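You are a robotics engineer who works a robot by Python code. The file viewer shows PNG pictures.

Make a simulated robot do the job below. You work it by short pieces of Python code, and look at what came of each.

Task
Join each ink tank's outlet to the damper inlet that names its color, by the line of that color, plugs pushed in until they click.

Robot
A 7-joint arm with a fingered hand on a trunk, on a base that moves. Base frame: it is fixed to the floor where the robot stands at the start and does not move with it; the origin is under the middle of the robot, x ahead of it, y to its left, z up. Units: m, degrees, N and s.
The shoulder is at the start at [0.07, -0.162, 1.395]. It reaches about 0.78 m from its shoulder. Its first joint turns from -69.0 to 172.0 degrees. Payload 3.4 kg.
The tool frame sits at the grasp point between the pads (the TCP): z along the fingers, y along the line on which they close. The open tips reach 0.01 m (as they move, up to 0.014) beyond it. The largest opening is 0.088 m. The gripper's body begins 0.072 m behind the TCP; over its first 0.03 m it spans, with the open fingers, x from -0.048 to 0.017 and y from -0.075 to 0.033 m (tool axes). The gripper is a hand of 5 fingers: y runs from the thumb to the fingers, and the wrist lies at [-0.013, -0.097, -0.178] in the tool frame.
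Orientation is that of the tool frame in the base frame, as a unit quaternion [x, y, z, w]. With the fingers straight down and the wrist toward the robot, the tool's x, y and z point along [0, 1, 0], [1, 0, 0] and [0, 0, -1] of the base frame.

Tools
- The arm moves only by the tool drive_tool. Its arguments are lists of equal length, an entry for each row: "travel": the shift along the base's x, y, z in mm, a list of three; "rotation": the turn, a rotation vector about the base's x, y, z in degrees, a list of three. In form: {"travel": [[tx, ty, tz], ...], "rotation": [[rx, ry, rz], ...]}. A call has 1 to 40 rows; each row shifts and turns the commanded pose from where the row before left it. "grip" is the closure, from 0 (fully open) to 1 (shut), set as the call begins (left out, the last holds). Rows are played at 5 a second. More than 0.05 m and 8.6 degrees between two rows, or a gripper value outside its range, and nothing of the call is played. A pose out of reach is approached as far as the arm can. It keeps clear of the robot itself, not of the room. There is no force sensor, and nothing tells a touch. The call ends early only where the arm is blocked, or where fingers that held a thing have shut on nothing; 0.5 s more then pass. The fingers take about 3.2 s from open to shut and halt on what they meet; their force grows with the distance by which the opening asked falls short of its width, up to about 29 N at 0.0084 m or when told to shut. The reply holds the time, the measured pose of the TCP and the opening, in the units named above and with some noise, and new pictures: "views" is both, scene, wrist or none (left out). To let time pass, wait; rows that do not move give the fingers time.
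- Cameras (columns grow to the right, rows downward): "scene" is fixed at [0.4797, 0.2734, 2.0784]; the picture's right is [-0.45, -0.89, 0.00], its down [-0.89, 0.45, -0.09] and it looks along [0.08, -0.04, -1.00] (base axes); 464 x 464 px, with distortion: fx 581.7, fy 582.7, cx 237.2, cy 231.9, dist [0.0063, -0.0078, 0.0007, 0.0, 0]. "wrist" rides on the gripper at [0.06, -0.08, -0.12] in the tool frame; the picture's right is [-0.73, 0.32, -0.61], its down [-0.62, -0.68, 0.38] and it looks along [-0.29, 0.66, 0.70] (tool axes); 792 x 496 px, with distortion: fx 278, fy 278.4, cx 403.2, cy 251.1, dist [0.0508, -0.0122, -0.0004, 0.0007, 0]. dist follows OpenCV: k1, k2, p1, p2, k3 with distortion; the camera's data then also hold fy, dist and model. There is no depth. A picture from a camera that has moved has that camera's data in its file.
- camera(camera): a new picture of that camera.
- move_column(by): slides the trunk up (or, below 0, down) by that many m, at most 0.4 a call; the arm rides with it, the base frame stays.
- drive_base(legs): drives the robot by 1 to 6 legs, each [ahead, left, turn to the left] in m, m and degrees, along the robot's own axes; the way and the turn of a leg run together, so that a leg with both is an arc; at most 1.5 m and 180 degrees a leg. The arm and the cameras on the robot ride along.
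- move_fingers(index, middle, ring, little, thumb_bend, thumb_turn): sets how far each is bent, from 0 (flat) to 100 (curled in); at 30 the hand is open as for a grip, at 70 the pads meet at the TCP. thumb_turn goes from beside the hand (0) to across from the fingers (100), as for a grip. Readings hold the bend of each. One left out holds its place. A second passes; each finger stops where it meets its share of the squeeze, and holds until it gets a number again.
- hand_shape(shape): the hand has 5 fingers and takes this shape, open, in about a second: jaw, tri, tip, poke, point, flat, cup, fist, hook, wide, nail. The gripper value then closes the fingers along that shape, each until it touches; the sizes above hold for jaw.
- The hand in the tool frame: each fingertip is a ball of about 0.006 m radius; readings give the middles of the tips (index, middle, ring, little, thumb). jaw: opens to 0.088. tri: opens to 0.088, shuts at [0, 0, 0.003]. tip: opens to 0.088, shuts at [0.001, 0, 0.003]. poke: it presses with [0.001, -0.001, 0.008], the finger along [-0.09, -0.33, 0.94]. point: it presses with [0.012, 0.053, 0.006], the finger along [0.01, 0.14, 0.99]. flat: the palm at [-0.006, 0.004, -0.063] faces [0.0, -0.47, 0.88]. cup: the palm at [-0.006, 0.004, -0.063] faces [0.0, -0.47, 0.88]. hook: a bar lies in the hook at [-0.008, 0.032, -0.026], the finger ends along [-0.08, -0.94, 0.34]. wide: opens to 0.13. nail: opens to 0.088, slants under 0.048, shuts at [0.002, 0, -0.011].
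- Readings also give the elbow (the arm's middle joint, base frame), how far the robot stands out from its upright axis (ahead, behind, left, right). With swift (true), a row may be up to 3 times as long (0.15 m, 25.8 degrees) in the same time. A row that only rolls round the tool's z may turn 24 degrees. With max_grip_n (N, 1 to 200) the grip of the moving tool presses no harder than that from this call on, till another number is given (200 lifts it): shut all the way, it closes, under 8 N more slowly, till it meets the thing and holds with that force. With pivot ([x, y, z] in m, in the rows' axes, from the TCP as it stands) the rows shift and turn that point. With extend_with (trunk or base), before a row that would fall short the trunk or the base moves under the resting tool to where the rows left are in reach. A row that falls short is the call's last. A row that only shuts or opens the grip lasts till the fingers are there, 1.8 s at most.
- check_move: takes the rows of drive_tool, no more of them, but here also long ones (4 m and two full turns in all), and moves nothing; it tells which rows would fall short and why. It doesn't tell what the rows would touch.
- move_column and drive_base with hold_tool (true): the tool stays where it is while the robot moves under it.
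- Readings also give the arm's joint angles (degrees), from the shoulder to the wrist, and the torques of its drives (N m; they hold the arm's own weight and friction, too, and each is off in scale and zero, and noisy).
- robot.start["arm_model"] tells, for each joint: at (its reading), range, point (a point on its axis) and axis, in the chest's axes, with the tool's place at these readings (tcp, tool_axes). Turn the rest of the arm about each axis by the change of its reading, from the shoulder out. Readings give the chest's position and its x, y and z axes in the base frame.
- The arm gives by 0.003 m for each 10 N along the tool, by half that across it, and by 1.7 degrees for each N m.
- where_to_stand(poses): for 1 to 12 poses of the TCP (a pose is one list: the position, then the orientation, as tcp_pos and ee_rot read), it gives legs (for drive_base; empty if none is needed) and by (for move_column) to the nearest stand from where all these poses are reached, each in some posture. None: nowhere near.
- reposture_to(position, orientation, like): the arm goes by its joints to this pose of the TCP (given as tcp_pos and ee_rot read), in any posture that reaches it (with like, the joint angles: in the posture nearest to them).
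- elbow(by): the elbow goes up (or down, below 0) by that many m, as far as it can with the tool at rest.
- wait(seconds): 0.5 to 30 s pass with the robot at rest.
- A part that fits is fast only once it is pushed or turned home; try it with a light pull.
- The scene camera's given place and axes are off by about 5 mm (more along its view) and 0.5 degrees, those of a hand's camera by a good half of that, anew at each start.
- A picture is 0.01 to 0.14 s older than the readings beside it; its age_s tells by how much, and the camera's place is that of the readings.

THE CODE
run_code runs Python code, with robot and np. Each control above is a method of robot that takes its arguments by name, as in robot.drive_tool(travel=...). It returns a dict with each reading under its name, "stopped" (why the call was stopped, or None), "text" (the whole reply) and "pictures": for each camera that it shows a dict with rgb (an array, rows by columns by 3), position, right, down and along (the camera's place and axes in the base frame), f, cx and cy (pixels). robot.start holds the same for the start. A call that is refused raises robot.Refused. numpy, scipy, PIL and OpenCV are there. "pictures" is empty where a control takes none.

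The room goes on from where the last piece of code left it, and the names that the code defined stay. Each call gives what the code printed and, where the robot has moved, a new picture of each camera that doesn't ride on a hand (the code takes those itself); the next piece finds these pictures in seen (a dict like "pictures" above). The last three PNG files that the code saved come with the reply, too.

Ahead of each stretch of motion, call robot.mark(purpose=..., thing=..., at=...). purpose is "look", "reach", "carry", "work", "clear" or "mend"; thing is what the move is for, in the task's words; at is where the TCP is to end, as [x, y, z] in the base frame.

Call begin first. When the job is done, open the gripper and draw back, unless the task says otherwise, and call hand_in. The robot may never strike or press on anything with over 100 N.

Request:
begin()

```text
The code runs in /workdir/runs/start0.
time_s: 0.0
tcp_pos: [0.2769, -0.4349, 1.149]
ee_rot: [0.707, 0.707, 0.001, -0.002]
finger_gap: 0.0877
shape: jaw
bend: [30.0, 30.0, 30.0, 30.0, 30.0, 97.0]
fingertips: [[0.0046, 0.0489, 0.0014], [-0.0096, 0.049, 0.0028], [-0.023, 0.0493, -0.0001], [-0.0363, 0.0484, -0.0161], [0.0004, -0.0489, 0.0006]]
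joint angles: [28.6, 122.6, -75.4, 126.3, 44.6, -5.7, 53.3]
joint torques: [1.02, 12.05, 3.78, -0.12, -0.05, 0.49, 0.06]
elbow: [0.0082, -0.4374, 1.5256]
trunk travel left (down, up): [-0.882, 0.058]
robot x, y, heading: [0.0007, 0.0035, -0.1]
stands out: [0.341, 0.261, 0.261, 0.513]
chest position: [-0.0012, -0.0029, 1.3958]
chest axes: [[1.0, 0.0, 0.0004], [0.0, 1.0, 0.0024], [-0.0004, -0.0024, 1.0]]
at 0 s; pictures: scene
```

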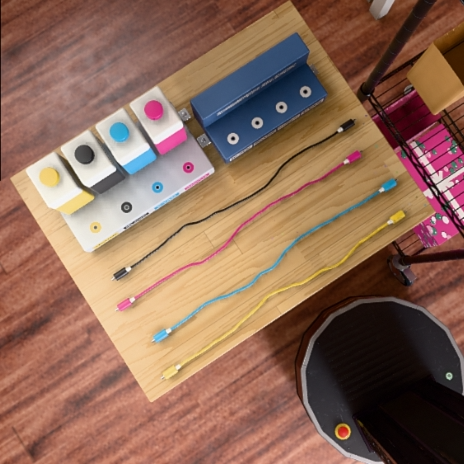

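```python
import cv2, json
from PIL import Image
s=robot.start
print({k:(v if k not in('pictures','text') else None) for k,v in s.items()})
p=s['pictures']['scene']
print({k:v for k,v in p.items() if k!='rgb'})
im=Image.fromarray(p['rgb']).resize((1392,1392),Image.LANCZOS); im.save('a.png')
w=robot.camera(camera='wrist')
pw=w['pictures']['wrist']
print({k:v for k,v in pw.items() if k!='rgb'})
Image.fromarray(pw['rgb']).save('w.png')
```

```text
{'stopped': None, 'text': None, 'time_s': 0.0, 'tcp_pos': [0.2769, -0.4349, 1.149], 'ee_rot': [0.707, 0.707, 0.001, -0.002], 'finger_gap': 0.0877, 'shape': 'jaw', 'bend': [30.0, 30.0, 30.0, 30.0, 30.0, 97.0], 'fingertips': [[0.0046, 0.0489, 0.0014], [-0.0096, 0.049, 0.0028], [-0.023, 0.0493, -0.0001], [-0.0363, 0.0484, -0.0161], [0.0004, -0.0489, 0.0006]], 'joint angles': [28.6, 122.6, -75.4, 126.3, 44.6, -5.7, 53.3], 'joint torques': [1.02, 12.05, 3.78, -0.12, -0.05, 0.49, 0.06], 'elbow': [0.0082, -0.4374, 1.5256], 'trunk travel left (down, up)': [-0.882, 0.058], 'robot x, y, heading': [0.0007, 0.0035, -0.1], 'stands out': [0.341, 0.261, 0.261, 0.513], 'chest position': [-0.0012, -0.0029, 1.3958], 'chest axes': [[1.0, 0.0, 0.0004], [0.0, 1.0, 0.0024], [-0.0004, -0.0024, 1.0]], 'pictures': None, 'arm_model': {'at': [28.62, 122.59, -75.42, 126.29, 44.59, -5.66, 53.3], 'range': [[-66.0, 170.0], [-23.0, 147.0], [-147.0, 147.0], [2.0, 144.0], [-164.0, 164.0], [-81.0, 81.0], [-172.0, 172.0]], 'point': [[0.0706, -0.0917, 0.0002], [0.0706, -0.1583, 0.0004], [0.0467, -0.2362, 0.0444], [0.0084, -0.4331, 0.1302], [0.0667, -0.4549, 0.0676], [0.1812, -0.4413, -0.0674], [0.2143, -0.4414, -0.1113]], 'axis': [[0.0, -1.0, 0.0024], [-0.878, -0.0012, -0.4786], [-0.2578, -0.8414, 0.475], [0.7483, 0.1371, 0.649], [0.6453, 0.0766, -0.7601], [0.641, -0.5957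, 0.4841], [0.6011, -0.0026, -0.7992]], 'slides': [False, False, False, False, False, False, False], 'tcp': [0.278, -0.4293, -0.2453], 'tool_axes': [[-0.0004, 1.0, -0.0036], [1.0, 0.0004, -0.0009], [-0.0009, -0.0036, -1.0]]}}
{'position': array([0.4797, 0.2734, 2.0784]), 'right': array([-0.4485, -0.8938,  0.    ]), 'down': array([-0.8904,  0.4468, -0.0865]), 'along': array([ 0.0774, -0.0388, -0.9962]), 'f': 581.7, 'cx': 237.2, 'cy': 231.9, 'fy': 582.7, 'dist': array([ 0.0063, -0.0078,  0.0007,  0.    ,  0.    ]), 'model': 'radial', 'age_s': 0.083}
{'position': array([ 0.1983, -0.3745,  1.2692]), 'right': array([ 0.3218, -0.7269,  0.6067]), 'down': array([-0.6813, -0.6227, -0.3848]), 'along': array([ 0.6574, -0.2895, -0.6957]), 'f': 278.0, 'cx': 403.2, 'cy': 251.1, 'fy': 278.4, 'dist': array([ 0.0508, -0.0122, -0.0004,  0.0007,  0.    ]), 'model': 'radial', 'age_s': 0.031}
at 0 s; pictures: a.png, w.png
```

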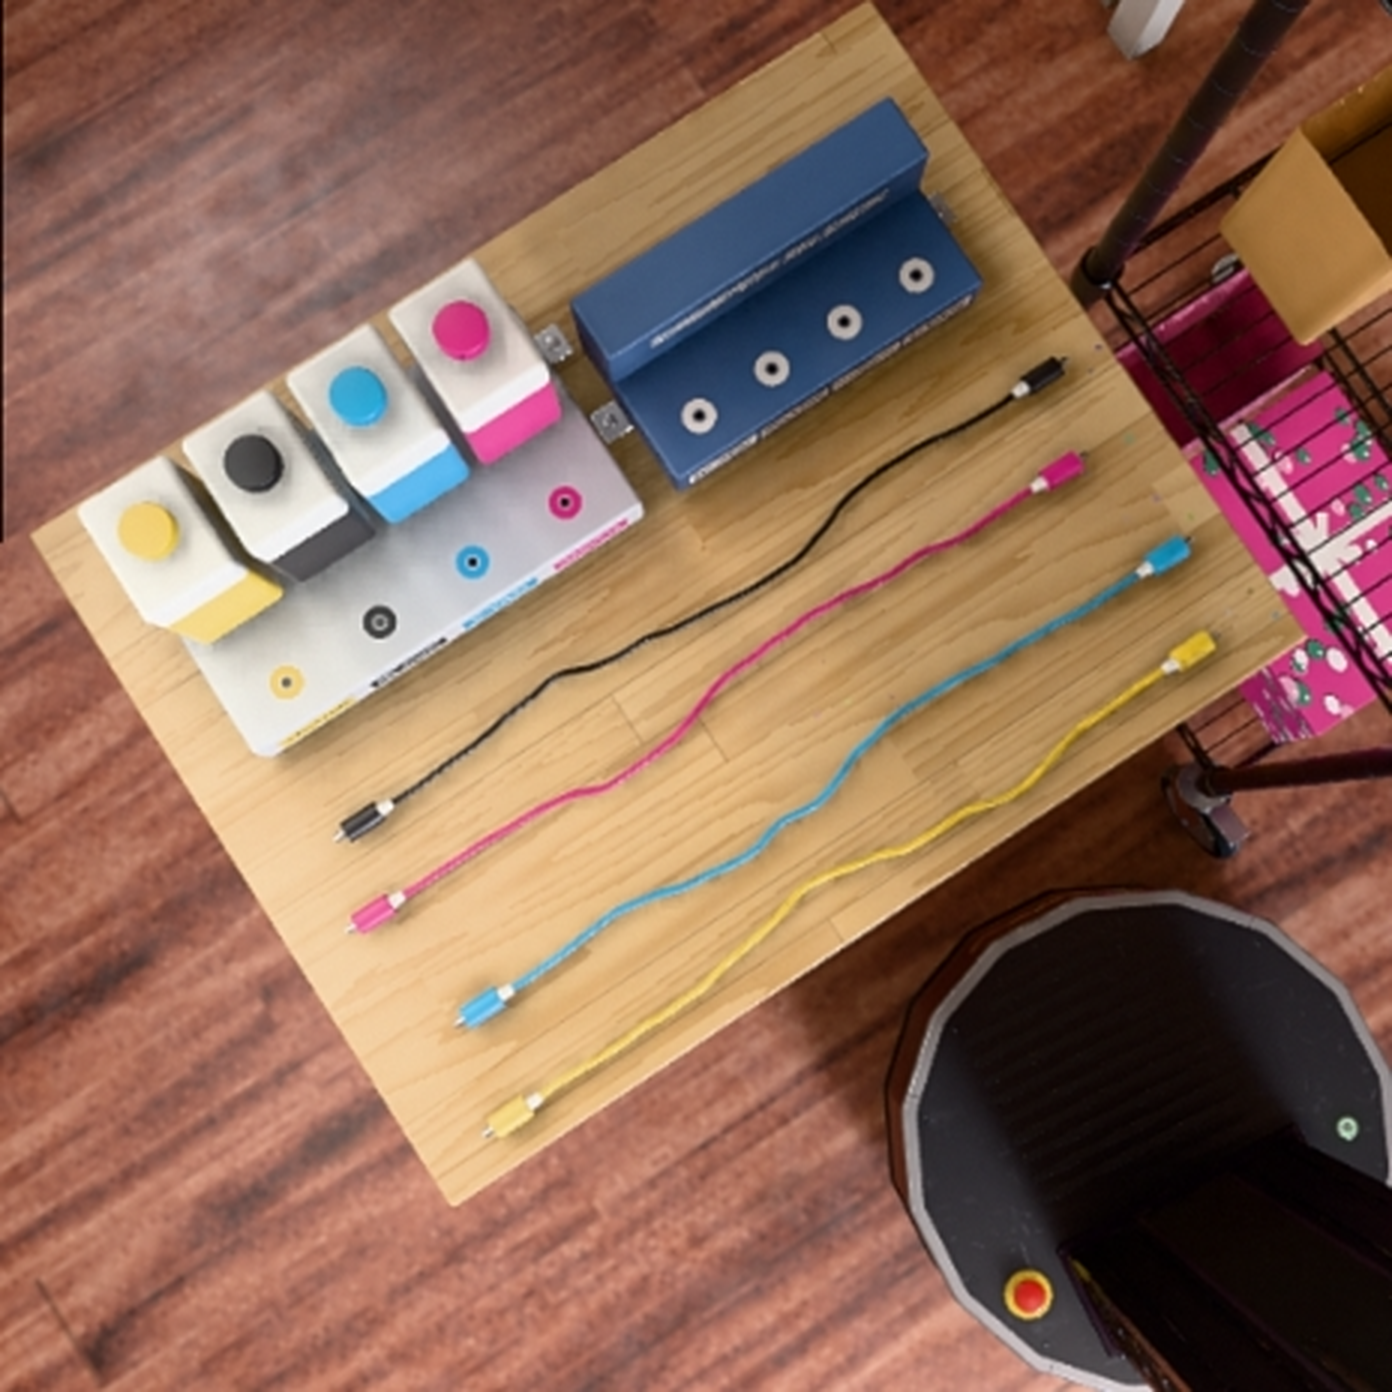

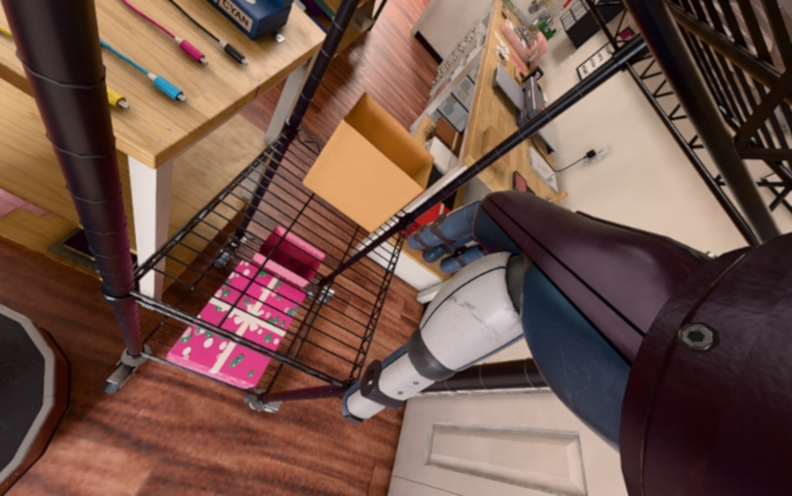

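```python
from scipy.spatial.transform import Rotation as Rot
def K(p): return np.array([[p['f'],0,p['cx']],[0,p.get('fy',p['f']),p['cy']],[0,0,1.]])
def Rc(p): return np.array([p['right'],p['down'],p['along']],float).T
def ray(p,uv):
    n=cv2.undistortPoints(np.array([[uv]],float),K(p),np.array(p['dist'],float))[0,0]
    d=Rc(p)@np.array([n[0],n[1],1.]); return np.array(p['position'],float),d/np.linalg.norm(d)
def onz(p,uv,z):
    o,d=ray(p,uv); return o+d*(z-o[2])/d[2]
def proj(p,X):
    X=np.atleast_2d(np.array(X,float)); c=(X-p['position'])@Rc(p)
    return cv2.projectPoints(c,np.zeros(3),np.zeros(3),K(p),np.array(p['dist'],float))[0][:,0]
def tri(obs):
    A=np.zeros((3,3));b=np.zeros(3);rs=[]
    for p,uv in obs:
        o,d=ray(p,uv);M=np.eye(3)-np.outer(d,d);A+=M;b+=M@o;rs.append((M,o))
    X=np.linalg.solve(A,b);return X,[round(float(np.linalg.norm(M@(X-o))),4) for M,o in rs]
def crop(p,x0,y0,x1,y1,k,name,grid=20):
    from PIL import ImageDraw
    im=Image.fromarray(p['rgb'] if isinstance(p,dict) else p).crop((x0,y0,x1,y1)).resize(((x1-x0)*k,(y1-y0)*k),Image.BICUBIC)
    d=ImageDraw.Draw(im)
    if grid:
        for x in range((x0//grid+1)*grid,x1,grid):
            X=(x-x0+.5)*k; d.line([X,0,X,8],fill=(0,255,0)); d.text((X+2,8),str(x),fill=(0,255,0))
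        for y in range((y0//grid+1)*grid,y1,grid):
            Y=(y-y0+.5)*k; d.line([0,Y,8,Y],fill=(0,255,0)); d.text((10,Y-4),str(y),fill=(0,255,0))
    im.save(name); return im
np.set_printoptions(precision=4,suppress=True)
S0=p; W0=pw
crop(W0,60,0,340,180,5,'a.png')
crop(S0,280,80,464,300,6,'b.png')
```

```text
at 0 s; pictures: a.png, b.png
```

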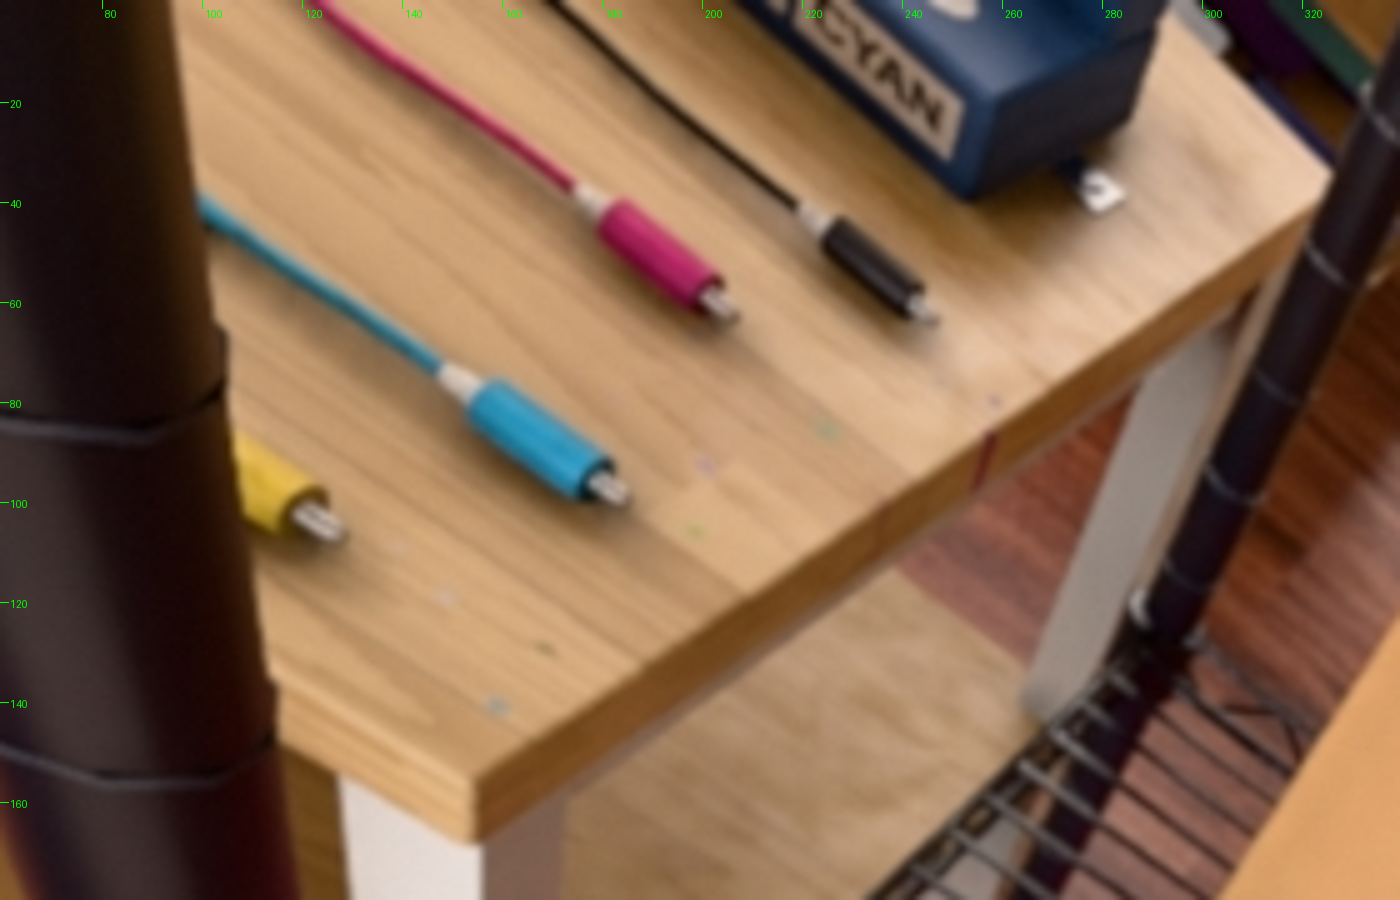

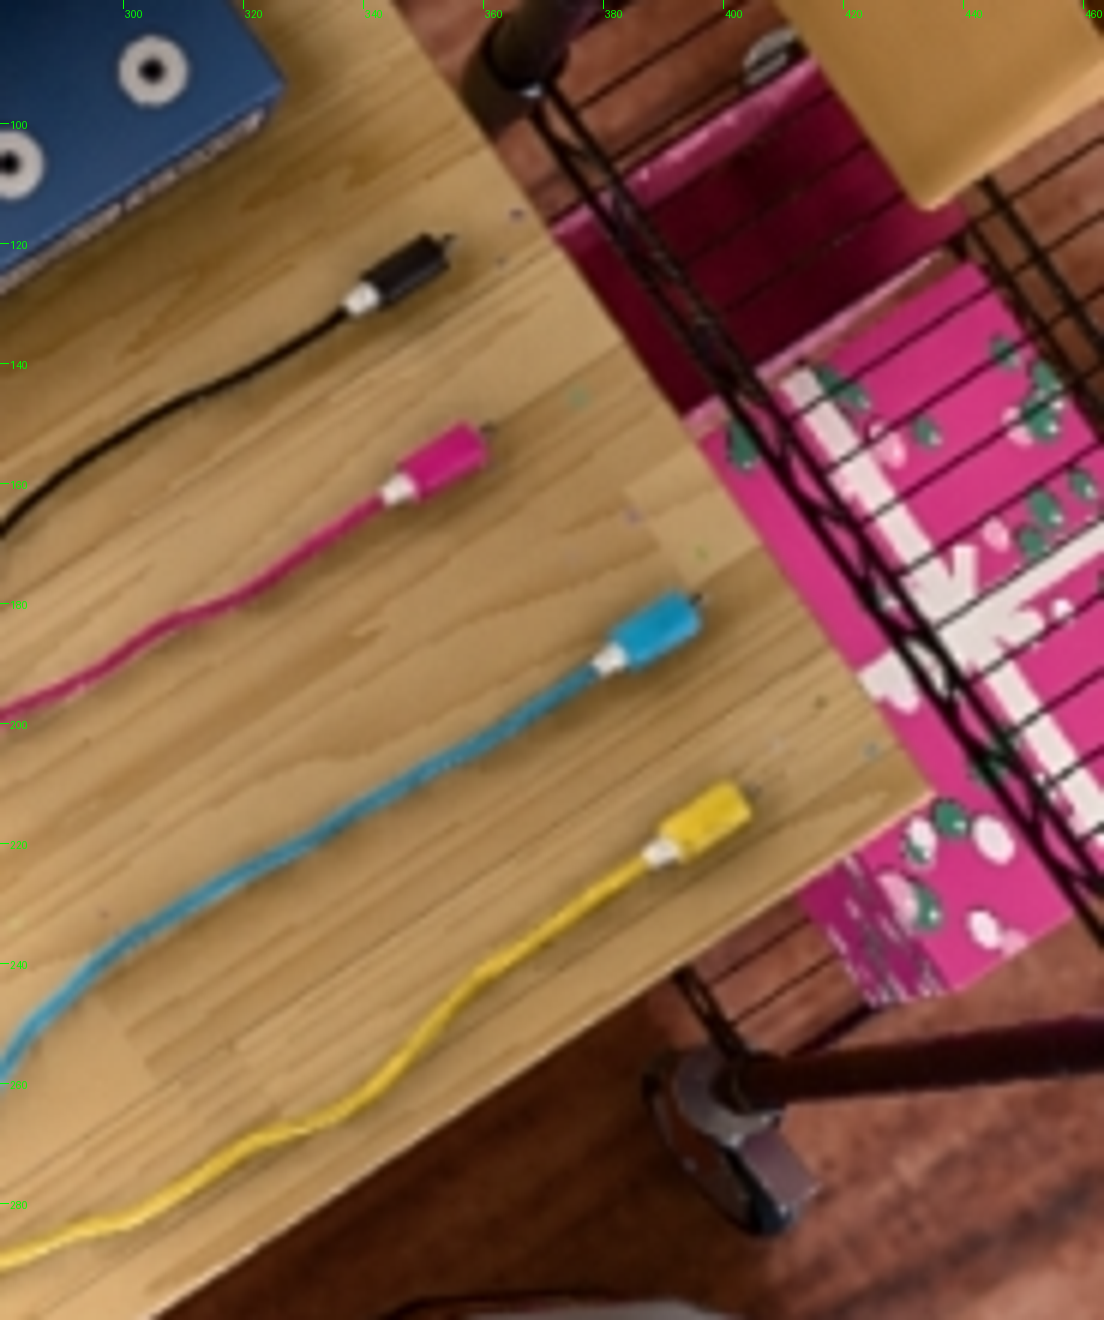

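```python
def cw(x,y): return (60+x/5-.5,y/5-.5)
def cs(x,y): return (280+x/6-.5,80+y/6-.5)
for n,a,b in [('corner',cw(476,778),cs(934,793)),('stain',cw(497,707),cs(872,750)),('stain2',cw(545,649),cs(820,703)),('st3',cw(827,431),cs(577,398)),('st4',cw(995,401),cs(517,213)),('st5',cw(706,466),cs(632,516)),
  ('cy collar',cw(459,381),cs(609,660)),('mg collar',cw(590,200),cs(397,490)),('k collar',cw(813,217),cs(361,299)),('cy tip',cw(626,497),cs(702,597)),('k tip',cw(935,317),cs(455,238)),('far corner',cw(1333,178),(289,0))]:
    print(n,*tri([(W0,a),(S0,b)]))
# posts
for n,a,b in [('caster top',(133,353),cs(735,1080)),('far post shelf',cw(1165,625),cs(520,70))]:
    print(n,*tri([(W0,a),(S0,b)]))
for uv in [(45,0),(70,100),(95,200),(120,295),(133,353)]:
    o,d=ray(W0,uv); print(uv,d,np.degrees(np.arctan2(d[1],d[0])))
Image.fromarray(W0['rgb']).resize((1584,992),Image.LANCZOS).save('w.png')
```

```text
corner [ 0.4261 -0.1678  0.8572] [0.0009, 0.0009]
stain [ 0.4483 -0.1549  0.8566] [0.0003, 0.0003]
stain2 [ 0.4717 -0.1467  0.8568] [0.0002, 0.0002]
st3 [ 0.6074 -0.1216  0.8578] [0.0012, 0.0012]
st4 [ 0.6762 -0.1335  0.8589] [0.0012, 0.0012]
st5 [ 0.5607 -0.1187  0.858 ] [0.0007, 0.0007]
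cy collar [ 0.5177 -0.0835  0.8684] [0.0004, 0.0004]
mg collar [ 0.6047 -0.0452  0.8694] [0.0001, 0.0001]
k collar [ 0.6712 -0.0657  0.8692] [0.0003, 0.0003]
cy tip [ 0.5236 -0.1243  0.8668] [0.0006, 0.0006]
k tip [ 0.6766 -0.1066  0.8683] [0.0014, 0.0014]
far corner [ 0.977  -0.1029  0.8597] [0.0011, 0.0011]
caster top [ 0.2966 -0.2418  0.1628] [0.0082, 0.0082]
far post shelf [ 0.7413 -0.1926  0.7708] [0.0043, 0.0043]
(45, 0) [ 0.4703  0.6311 -0.6169] 53.307684226098715
(70, 100) [ 0.3996  0.5383 -0.7419] 53.410948184626285
(95, 200) [ 0.2951  0.4039 -0.8659] 53.847262030324394
(120, 295) [ 0.1681  0.2341 -0.9576] 54.318568085778736
(133, 353) [ 0.0812  0.1216 -0.9893] 56.28871073496171
at 0 s; pictures: w.png
```

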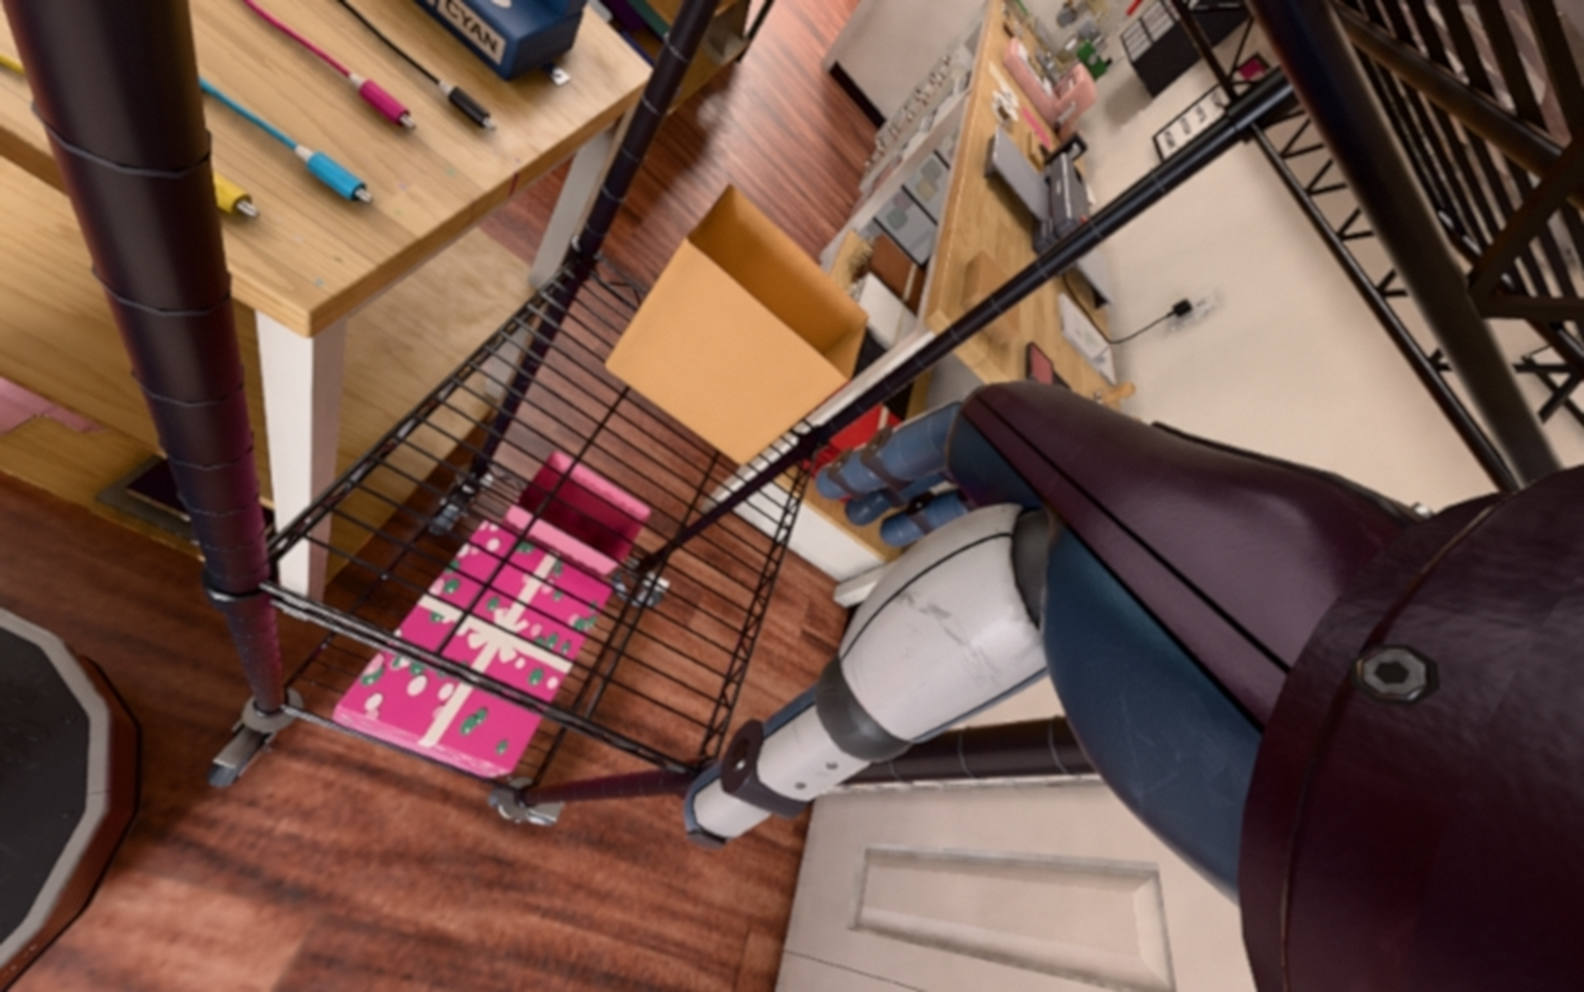

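```python
ims=[]
for i in range(12):
    r=robot.camera(camera='scene'); ims.append(r['pictures']['scene']['rgb'].astype(float))
print(r['text'])
for i in range(4):
    r=robot.camera(camera='wrist'); print(r['pictures']['wrist']['position'],r['pictures']['wrist']['along'],r.get('tcp_pos'))
print(np.std(ims,0).mean())
S0=dict(S0); S0['rgb']=np.mean(ims,0).round().astype(np.uint8)
ZT=0.857
for n,uv in [('nl',(151,401.5)),('fl',(10,179)),('nr',(435,211.7)),('fr',(289,0))]: print(n,onz(S0,uv,ZT))
pl={'kL':(362,822),'mL':(372,915),'cL':(482,1007),'yL':(510,1118),'kR':(1043,374),'mR':(1063,470),'cR':(1168,554),'yR':(1193,650)}
for n,uv in pl.items(): print(n,onz(S0,(uv[0]/3-.33,uv[1]/3-.33),ZT+.009))
so={'y':(286,682),'k':(379,622),'c':(472,562),'m':(564,502),'d1':(699,415),'d2':(771,368),'d3':(844,321),'d4':(916,274)}
for n,uv in so.items(): print(n,onz(S0,(uv[0]/3-.33,uv[1]/3-.33),ZT+.05))
for uv in [(0,463),(150,463),(300,463),(0,300),(0,0)]: print(uv,onz(S0,uv,0))
crop(S0,10,70,230,290,6,'a.png'); crop(S0,170,20,350,180,7,'b.png'); crop(S0,100,255,200,390,10,'c.png')
```

```text
taken
[ 0.1983 -0.3745  1.2692] [ 0.6574 -0.2895 -0.6957] None
[ 0.1983 -0.3745  1.2692] [ 0.6574 -0.2895 -0.6957] None
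[ 0.1983 -0.3745  1.2692] [ 0.6574 -0.2895 -0.6957] None
[ 0.1983 -0.3745  1.2692] [ 0.6574 -0.2895 -0.6957] None
0.7146597077874043
nl [0.3421 0.5406 0.857 ]
fl [0.8916 0.6064 0.857 ]
nr [ 0.4255 -0.1669  0.857 ]
fr [ 0.9773 -0.1027  0.857 ]
kL [0.6051 0.4823 0.866 ]
mL [0.5445 0.5037 0.866 ]
cL [0.4542 0.4634 0.866 ]
yL [0.3784 0.479  0.866 ]
kR [ 0.6737 -0.0859  0.866 ]
mR [ 0.6063 -0.0666  0.866 ]
cR [ 0.5203 -0.1047  0.866 ]
yR [ 0.4526 -0.0885  0.866 ]
y [0.7086 0.4803 0.907 ]
k [0.7171 0.4067 0.907 ]
c [0.7257 0.3326 0.907 ]
m [0.7347 0.2586 0.907 ]
d1 [0.7473 0.1496 0.907 ]
d2 [0.7544 0.0908 0.907 ]
d3 [0.7613 0.0312 0.907 ]
d4 [ 0.7685 -0.0281  0.907 ]
(0, 463) [0.2934 1.2856 0.    ]
(150, 463) [0.0602 0.8218 0.    ]
(300, 463) [-0.1728  0.3576  0.    ]
(0, 300) [0.8024 1.0529 0.    ]
(0, 0) [1.8076 0.5924 0.    ]
at 0 s; pictures: a.png, b.png, c.png
```

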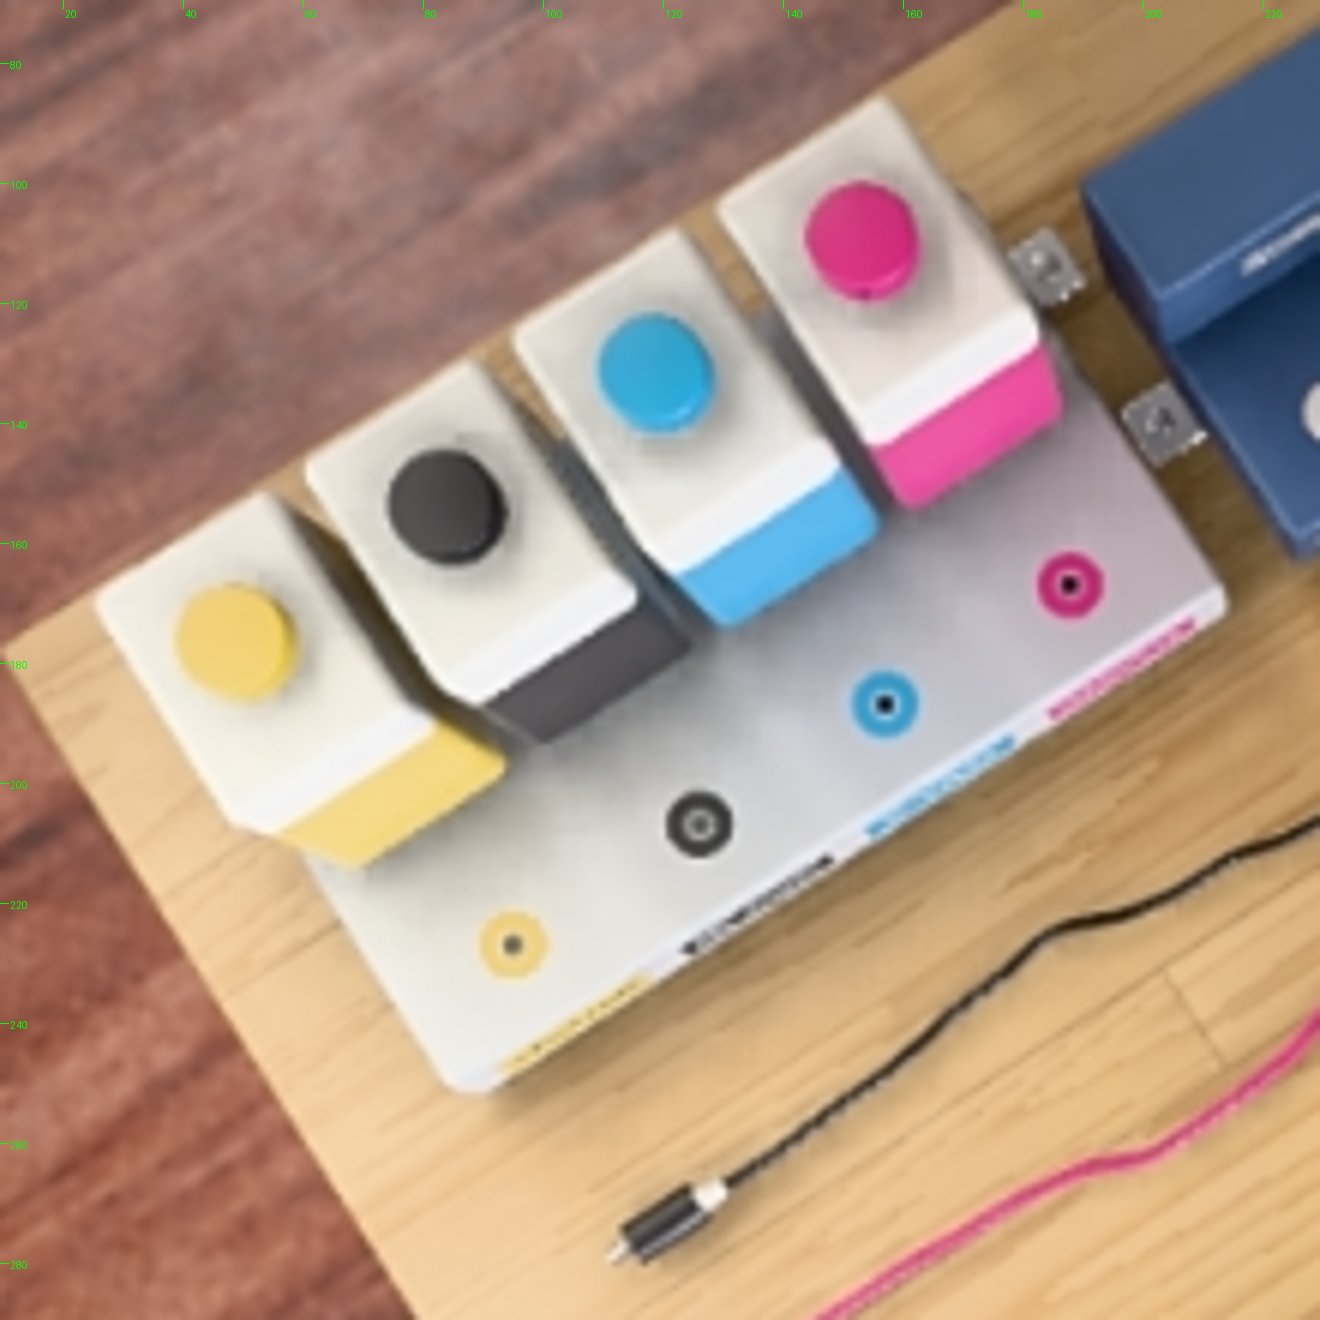

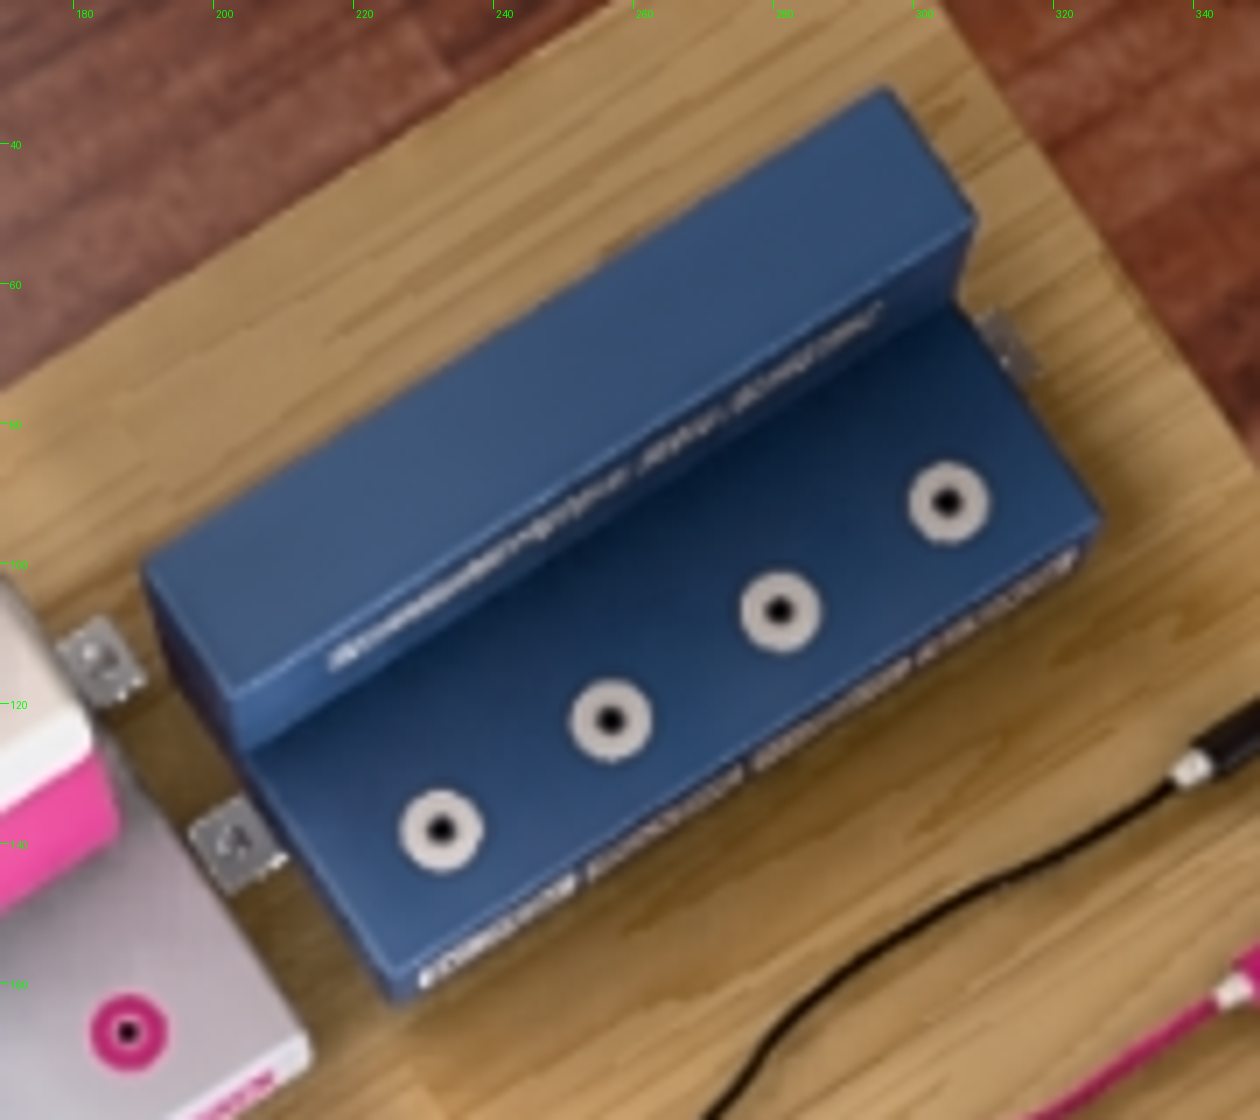

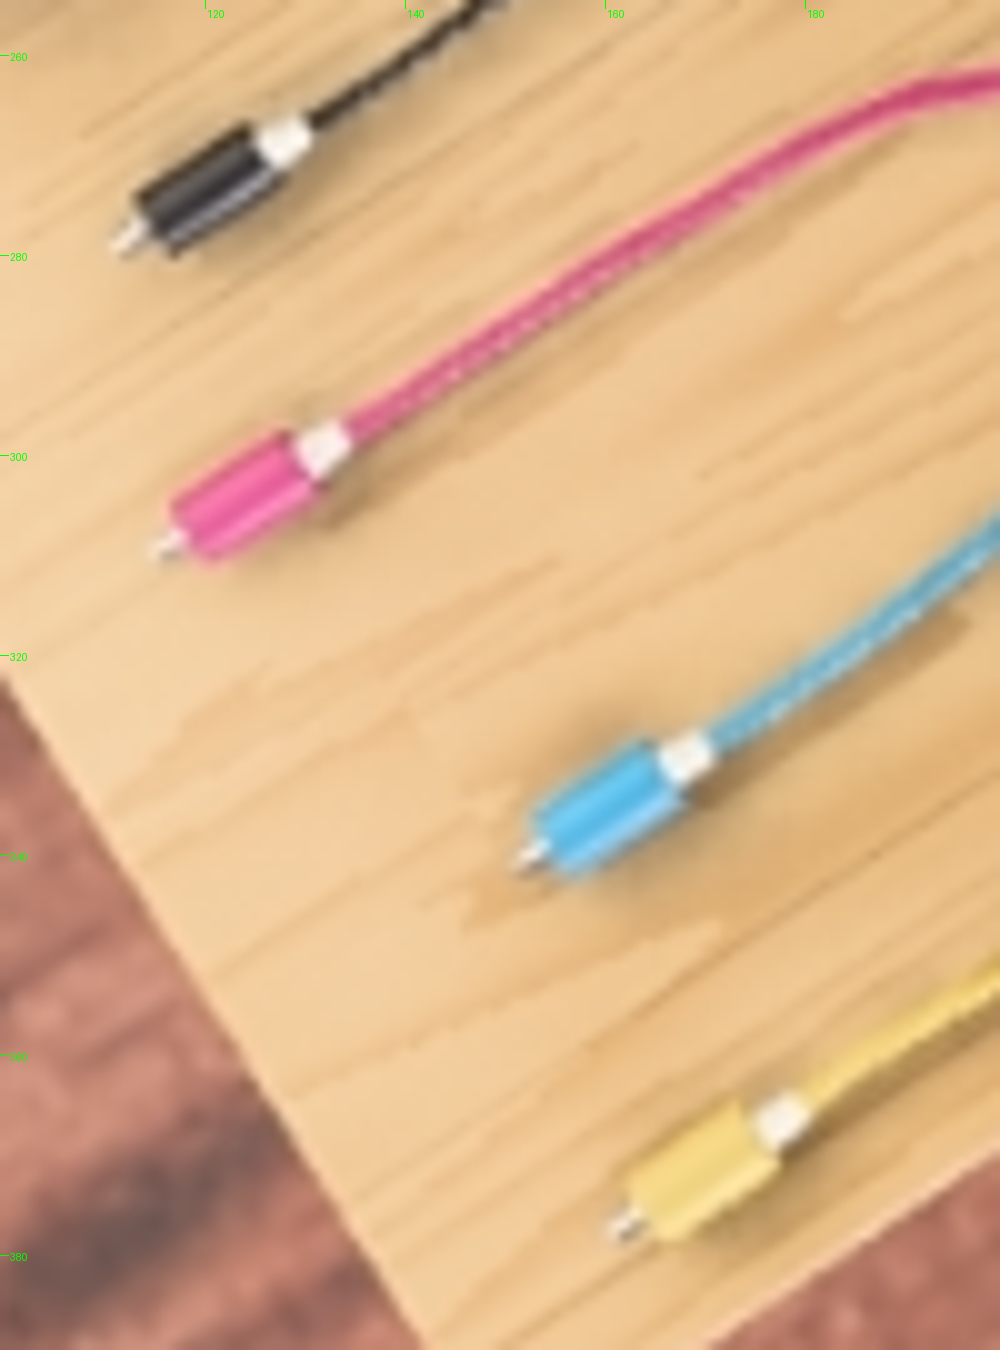

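```python
from scipy.optimize import least_squares
AM=s['arm_model']; Q0=np.array(AM['at']); QR=np.array(AM['range']); AP=np.array(AM['point']); AX=np.array(AM['axis']); AX/=np.linalg.norm(AX,axis=1)[:,None]
T0=np.array(AM['tcp']); R0=Rot.from_matrix(np.array(AM['tool_axes']).T).as_matrix()
def rodr(a,t):
    Kx=np.array([[0,-a[2],a[1]],[a[2],0,-a[0]],[-a[1],a[0],0]]); return np.eye(3)+np.sin(t)*Kx+(1-np.cos(t))*Kx@Kx
def fk(q,full=False):
    R=np.eye(3);t=np.zeros(3);pts=[];axs=[]
    for i in range(7):
        pts.append(R@AP[i]+t);axs.append(R@AX[i])
        Ri=rodr(AX[i],np.radians(q[i]-Q0[i])); t=t+R@(AP[i]-Ri@AP[i]); R=R@Ri
    if full: return R@T0+t,R@R0,np.array(pts),np.array(axs)
    return R@T0+t,R@R0
def Rz(d): return Rot.from_euler('z',d,degrees=True).as_matrix()
QM=QR.mean(1);QH=(QR[:,1]-QR[:,0])/2
def ik(P,R,base,q0,iters=60):
    # base=(x,y,heading,chest z)
    B=Rz(base[2]);Pc=B.T@(P-np.array([base[0],base[1],base[3]]));Rt=B.T@R;q=np.array(q0,float)
    for k in range(iters):
        p_,r_,pts,axs=fk(q,True)
        e=np.r_[Pc-p_,0.3*Rot.from_matrix(Rt@r_.T).as_rotvec()]
        J=np.vstack([np.cross(axs,p_-pts).T,0.3*axs.T])
        Ji=J.T@np.linalg.inv(J@J.T+1e-4*np.eye(6))
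        g=-((q-QM)/QH)**7*0.15*(k<iters-8)
        dq=Ji@e+(np.eye(7)-Ji@J)@g
        m=np.abs(dq).max()
        if m>0.4:dq*=0.4/m
        q=np.clip(q+np.degrees(dq),QR[:,0],QR[:,1])
    p_,r_,pts,axs=fk(q,True)
    err=np.linalg.norm(np.r_[Pc-p_,0.3*Rot.from_matrix(Rt@r_.T).as_rotvec()])
    return q,err,(pts@B.T+np.array([base[0],base[1],base[3]]))
print(np.linalg.norm(AP[3]-AP[1]),np.linalg.norm(AP[5]-AP[3]))
Z=np.array([0,0,1.])
def hv(d): return np.array([np.cos(np.radians(d)),np.sin(np.radians(d)),0])
def Rpick(yaw,a):
    p=hv(yaw);c,s_=np.cos(np.radians(a)),np.sin(np.radians(a));x=c*p+s_*Z;z=s_*p-c*Z;return np.array([x,np.cross(z,x),z]).T
def Rins(yaw,a):
    f=hv(yaw);c,s_=np.cos(np.radians(a)),np.sin(np.radians(a));x=-c*Z+s_*f;z=-s_*Z+c*f;return np.array([x,np.cross(z,x),z]).T
rng=np.random.default_rng(0)
def sols(P,R,base,n=10):
    out=[]
    for i in range(n):
        q,e,pts=ik(P,R,base,Q0 if i==0 else QM+QH*rng.uniform(-.8,.8,7),40)
        if e<1e-3: out.append((np.minimum(q-QR[:,0],QR[:,1]-q).min(),q,pts))
    return sorted(out,key=lambda t:-t[0])
for uv in [(0,495),(200,495),(380,495),(0,300)]: print(uv,onz(W0,uv,0))
import time;t=time.time()
for base in [(0.06,0.45,6.7,1.3),(0.06,0.5,40,1.3),(0.09,0.25,60,1.3),(0.09,0.25,90,1.3),(0.1,0.1,90,1.3)]:
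    print(base)
    for n,P,R in [('kL',[.605,.482,.87],Rpick(97,30)),('yL',[.378,.479,.87],Rpick(97,30)),('kR',[.674,-.086,.87],Rpick(-83,30)),('mR',[.606,-.067,.87],Rpick(-83,30)),('cR',[.52,-.105,.87],Rpick(-83,30)),('yR',[.453,-.088,.87],Rpick(-83,30)),('Sy',[.709,.48,.92],Rins(7,30)),('Sm',[.735,.259,.92],Rins(7,30)),('d1',[.747,.15,.92],Rins(7,30)),('d4',[.768,-.028,.92],Rins(7,30))]:
        o=sols(np.array(P),R,base,6)
        print('  ',n,len(o),(round(o[0][0]),o[0][1].round(),o[0][2][3].round(2)) if o else '')
print(time.time()-t)
```

```text
0.31021270122288674 0.2626268074664123
(0, 495) [-0.0474 -0.2399  0.    ]
(200, 495) [ 0.0737 -0.6404  0.    ]
(380, 495) [ 0.2591 -1.274   0.    ]
(0, 300) [0.2763 0.1101 0.    ]
(0.06, 0.45, 6.7, 1.3)
   kL 3 (52, array([ 45.,  32., -76.,  81.,  32., -29.,  74.]), array([0.36, 0.18, 1.11]))
   yL 1 (21, array([ 34.,  45., -96., 123., -16., -55., 117.]), array([0.3 , 0.12, 1.1 ]))
   kR 0 
   mR 0 
   cR 0 
   yR 1 (18, array([ 60.,  19., 113.,  40.,  47.,  63., -31.]), array([0.4 , 0.21, 1.15]))
   Sy 4 (43, array([  48.,   20.,  -91.,   48., -115.,  -37.,   92.]), array([0.38, 0.25, 1.1 ]))
   Sm 0 
   d1 0 
   d4 0 
(0.06, 0.5, 40, 1.3)
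   kL 4 (44, array([-20.,  40.,  11.,  98.,  46., -37.,  37.]), array([0.3 , 0.23, 1.07]))
   yL 3 (15, array([ -6.,  74., -77., 129., 133.,  61., -24.]), array([0.4 , 0.2 , 1.19]))
   kR 0 
   mR 0 
   cR 0 
   yR 0 
   Sy 4 (28, array([  5.,   9.,  48.,  71., -81.,  53., -11.]), array([0.29, 0.4 , 1.  ]))
   Sm 0 
   d1 0 
   d4 0 
(0.09, 0.25, 60, 1.3)
   kL 3 (26, array([ 33.,  67., -79., 101.,  -3., -47., 146.]), array([0.54, 0.17, 1.18]))
   yL 5 (19, array([-30.,  -4.,  -6., 125., -26., -53.,  72.]), array([0.18, 0.13, 1.02]))
   kR 0 
   mR 6 (6, array([-13.,  78., -55.,  47., -70.,  75.,  17.]), array([0.52, 0.08, 1.21]))
   cR 6 (32, array([  17.,   87., -113.,   71.,  -52.,   49.,   20.]), array([0.53, 0.08, 1.26]))
   yR 6 (40, array([-26.,  90., -73.,  90., -66.,  38.,  37.]), array([0.53, 0.07, 1.28]))
   Sy 5 (34, array([ -1.,  11.,  22.,  77., -30.,  12., -49.]), array([0.34, 0.22, 1.  ]))
   Sm 3 (35, array([-31.,  34.,  22.,  75.,  17.,  31., -65.]), array([0.37, 0.05, 1.07]))
   d1 1 (32, array([-34.,  35.,  34.,  58.,  -1.,  49., -45.]), array([0.37, 0.04, 1.08]))
   d4 0 
(0.09, 0.25, 90, 1.3)
   kL 2 (15, array([ 154.,   90.,  126.,  105.,  -25.,  -53., -157.]), array([0.56, 0.33, 1.27]))
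   yL 3 (12, array([-44., -11.,  19., 131., -22., -47.,  84.]), array([0.2 , 0.13, 1.06]))
   kR 0 
   mR 0 
   cR 3 (26, array([ -39.,   58., -112.,   42.,   32.,   55.,  -31.]), array([0.5 , 0.2 , 1.16]))
   yR 4 (33, array([ -31.,   65., -114.,   69.,   38.,   36.,  -42.]), array([0.52, 0.23, 1.18]))
   Sy 3 (32, array([-17.,   9.,  59.,  80., -36.,  18., -36.]), array([0.32, 0.25, 1.01]))
   Sm 3 (28, array([-38.,  13.,  68.,  61., -17.,  46., -37.]), array([0.34, 0.14, 1.06]))
   d1 0 
   d4 0 
(0.1, 0.1, 90, 1.3)
   kL 3 (30, array([-18.,  37.,  17.,  93.,   5., -51.,  96.]), array([0.45, 0.12, 1.06]))
   yL 1 (13, array([-17.,   1.,   7., 118., 150.,  68., -89.]), array([0.27, 0.11, 1.  ]))
   kR 0 
   mR 3 (23, array([ -10.,   79., -110.,   56.,   -3.,   58.,   -0.]), array([0.56, 0.15, 1.22]))
   cR 3 (42, array([ -17.,   82., -105.,   79.,   -1.,   37.,   -4.]), array([0.56, 0.14, 1.24]))
   yR 3 (42, array([ -14.,   84., -105.,   96.,  -10.,   22.,    6.]), array([0.56, 0.15, 1.25]))
   Sy 4 (47, array([-11.,  36.,   8.,  69., -88., -34.,  44.]), array([0.44, 0.15, 1.05]))
   Sm 1 (26, array([-40.,  22.,  39.,  77.,  41.,  28., -86.]), array([0.39, 0.01, 1.07]))
   d1 2 (32, array([-23.,   9.,  87.,  66., -53.,  49., -19.]), array([0.34, 0.06, 1.02]))
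   d4 0 
2.747389554977417
at 0 s; pictures: none, as the robot has not moved
```

```python
U=hv(6.7);V=hv(96.7);C0=np.array([0.4255,-0.167,0])
def bx(y,gap=0.02): return C0[0]-(y-C0[1])*np.tan(np.radians(6.7))-(0.261+gap)/np.cos(np.radians(6.7))
A_=28
Lset=[('kL',[.605,.482,.87],Rpick(97,A_)),('mL',[.545,.504,.87],Rpick(97,A_)),('cL',[.454,.463,.87],Rpick(97,A_)),('yL',[.378,.479,.87],Rpick(97,A_)),('Sy',[.709,.48,.92],Rins(-10,A_)),('Sm',[.735,.259,.92],Rins(-10,A_))]
Rset=[('kR',[.674,-.086,.87],Rpick(-83,A_)),('mR',[.606,-.067,.87],Rpick(-83,A_)),('cR',[.52,-.105,.87],Rpick(-83,A_)),('yR',[.453,-.088,.87],Rpick(-83,A_)),('d1',[.747,.15,.92],Rins(0,A_)),('d4',[.768,-.028,.92],Rins(0,A_))]
t=time.time()
def score(st,base):
    m=[]
    for n,P,R in st:
        o=[x for x in sols(np.array(P),R,base,7) if x[2][3][2]>1.0]
        m.append(int(o[0][0]) if o else -1)
    return m
res=[]
for y in (0.05,0.12,0.2):
  for h in (20,35,50,65):
    for z in (1.2,1.28,1.36):
        b=(bx(y,.01),y,h,z); res.append((b,score(Rset,b)))
for b,m in sorted(res,key=lambda t:-(min(t[1])*3+min(t[1][1:])))[:12]: print(np.round(b,3),m)
print(time.time()-t)
res=[]
for y in (0.35,0.45,0.55,0.65):
  for h in (-10,7,25,45):
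    for z in (1.28,1.38):
        b=(bx(y,.02),y,h,z); res.append((b,score(Lset,b)))
for b,m in sorted(res,key=lambda t:-min(t[1]))[:12]: print(np.round(b,3),m)
def pose(P,R): return [float(v) for v in list(P)+list(Rot.from_matrix(R).as_quat())]
print(robot.where_to_stand(poses=[pose(P,R) for n,P,R in Lset])['text'])
print(robot.where_to_stand(poses=[pose(P,R) for n,P,R in Rset])['text'])
```

```text
[ 0.119  0.12  50.     1.2  ] [9, 15, 25, 18, 24, 13]
[ 0.127  0.05  65.     1.28 ] [5, 14, 26, 27, 39, 33]
[ 0.11  0.2  50.    1.2 ] [5, 12, 30, 25, 19, 16]
[ 0.127  0.05  50.     1.2  ] [5, 14, 15, 15, 13, 8]
[ 0.119  0.12  65.     1.28 ] [3, 12, 34, 32, 30, 16]
[ 0.11  0.2  35.    1.2 ] [1, 18, 20, 22, 28, 41]
[ 0.11  0.2  35.    1.28] [-1, 15, 19, 18, 29, 30]
[ 0.127  0.05  50.     1.28 ] [2, 14, 4, 13, 18, 32]
[ 0.119  0.12  65.     1.2  ] [10, 21, 34, 19, 20, 2]
[ 0.11  0.2  65.    1.2 ] [5, 26, 38, 29, 18, 2]
[ 0.127  0.05  50.     1.36 ] [-1, 9, 14, 21, 45, 20]
[ 0.11  0.2  50.    1.28] [-1, 11, 18, 28, 9, 21]
13.359333276748657
[  0.07   0.45 -10.     1.28] [36, 39, 33, 22, 21, 33]
[ 0.082  0.35  25.     1.38 ] [51, 42, 39, 32, 20, 35]
[0.07 0.45 7.   1.28] [44, 38, 24, 15, 32, 54]
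[0.058 0.55  7.    1.28 ] [53, 42, 25, 14, 52, 27]
[ 0.082  0.35  45.     1.38 ] [50, 43, 22, 13, 32, 38]
[ 0.058  0.55  45.     1.28 ] [35, 13, 21, 13, 47, 25]
[ 0.058  0.55  25.     1.28 ] [47, 34, 21, 11, 59, 35]
[ 0.082  0.35  45.     1.28 ] [37, 24, 14, 9, 31, 32]
[ 0.07  0.45 25.    1.28] [44, 32, 17, 9, 23, 43]
[0.082 0.35  7.    1.28 ] [37, 32, 18, 7, 28, 54]
[ 0.07  0.45 45.    1.28] [37, 26, 13, 7, 24, 43]
[ 0.082  0.35  25.     1.28 ] [36, 26, 14, 3, 22, 58]
legs: [[0.075, 0.3, 0.0]]
by: -0.4
legs: [[0.075, 0.075, 0.0], [0.0, 0.0, 60.0]]
by: -0.3
at 0 s; pictures: scene
```

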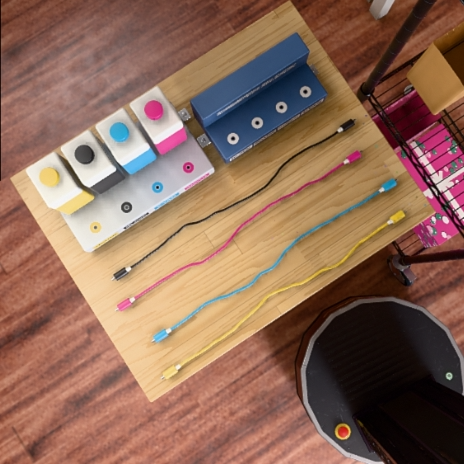

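```python
ST={'r':s}; LOG=[]; PICS=[]
def upd(r):
    ST['r']=r; LOG.append({k:v for k,v in r.items() if k not in('pictures','text')})
    if r.get('stopped'): print('STOPPED:',r['stopped'])
    if 'wrist' in r.get('pictures',{}):
        p=dict(r['pictures']['wrist']); p['tcp']=np.array(r['tcp_pos']); p['R']=Rot.from_quat(r['ee_rot']).as_matrix(); p['tips']=np.array(r['fingertips']); PICS.append(p)
    return r
def show(r=None):
    r=r or ST['r']; print('t',r['time_s'],'tcp',r['tcp_pos'],r['ee_rot'],'gap',r['finger_gap'],'q',r['joint angles'],'tau',r['joint torques'],'elbow',r['elbow'],'chest',r['chest position'],r['robot x, y, heading'])
print(robot.check_move(travel=[[-120,0,0]],rotation=[[0,0,0]])['text'])
robot.mark(purpose='reach',thing="black line's left plug (way past the rack's post)",at=[0.157,-0.435,1.149])
r=upd(robot.drive_tool(travel=[[-25,0,0],[-35,0,0],[-35,0,0],[-25,0,0]],rotation=[[0,0,0]]*4,views='wrist'))
print(r['text'])
Image.fromarray(PICS[-1]['rgb']).save('w.png')
```

```text
every row is in reach
fingertips at the last pose, as now bent (base frame): [[0.206, -0.428, 1.147], [0.207, -0.442, 1.146], [0.207, -0.456, 1.149], [0.205, -0.469, 1.165], [0.107, -0.434, 1.148]]
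time_s: 2.2
tcp_pos: [0.1583, -0.435, 1.1449]
ee_rot: [0.707, 0.707, 0.001, -0.002]
finger_gap: 0.0877
shape: jaw
bend: [30.0, 30.0, 30.0, 30.0, 30.0, 97.0]
fingertips: [[0.0046, 0.0489, 0.0014], [-0.0096, 0.049, 0.0028], [-0.023, 0.0493, -0.0001], [-0.0363, 0.0484, -0.0161], [0.0004, -0.0489, 0.0006]]
joint angles: [41.6, 136.8, -102.7, 131.0, 35.5, 7.1, 45.4]
joint torques: [-2.46, 9.76, 3.36, 0.55, 0.02, 0.6, 0.08]
elbow: [-0.0718, -0.3965, 1.5464]
joints allow a turn about the tool's z of: [30.0, -230.0]
trunk travel left (down, up): [-0.882, 0.058]
robot x, y, heading: [0.0007, 0.0035, -0.1]
stands out: [0.261, 0.261, 0.261, 0.498]
chest position: [-0.0022, -0.0035, 1.3955]
chest axes: [[1.0, 0.0, 0.0009], [0.0, 1.0, 0.0024], [-0.0009, -0.0024, 1.0]]
at 2 s; pictures: scene, w.png
```

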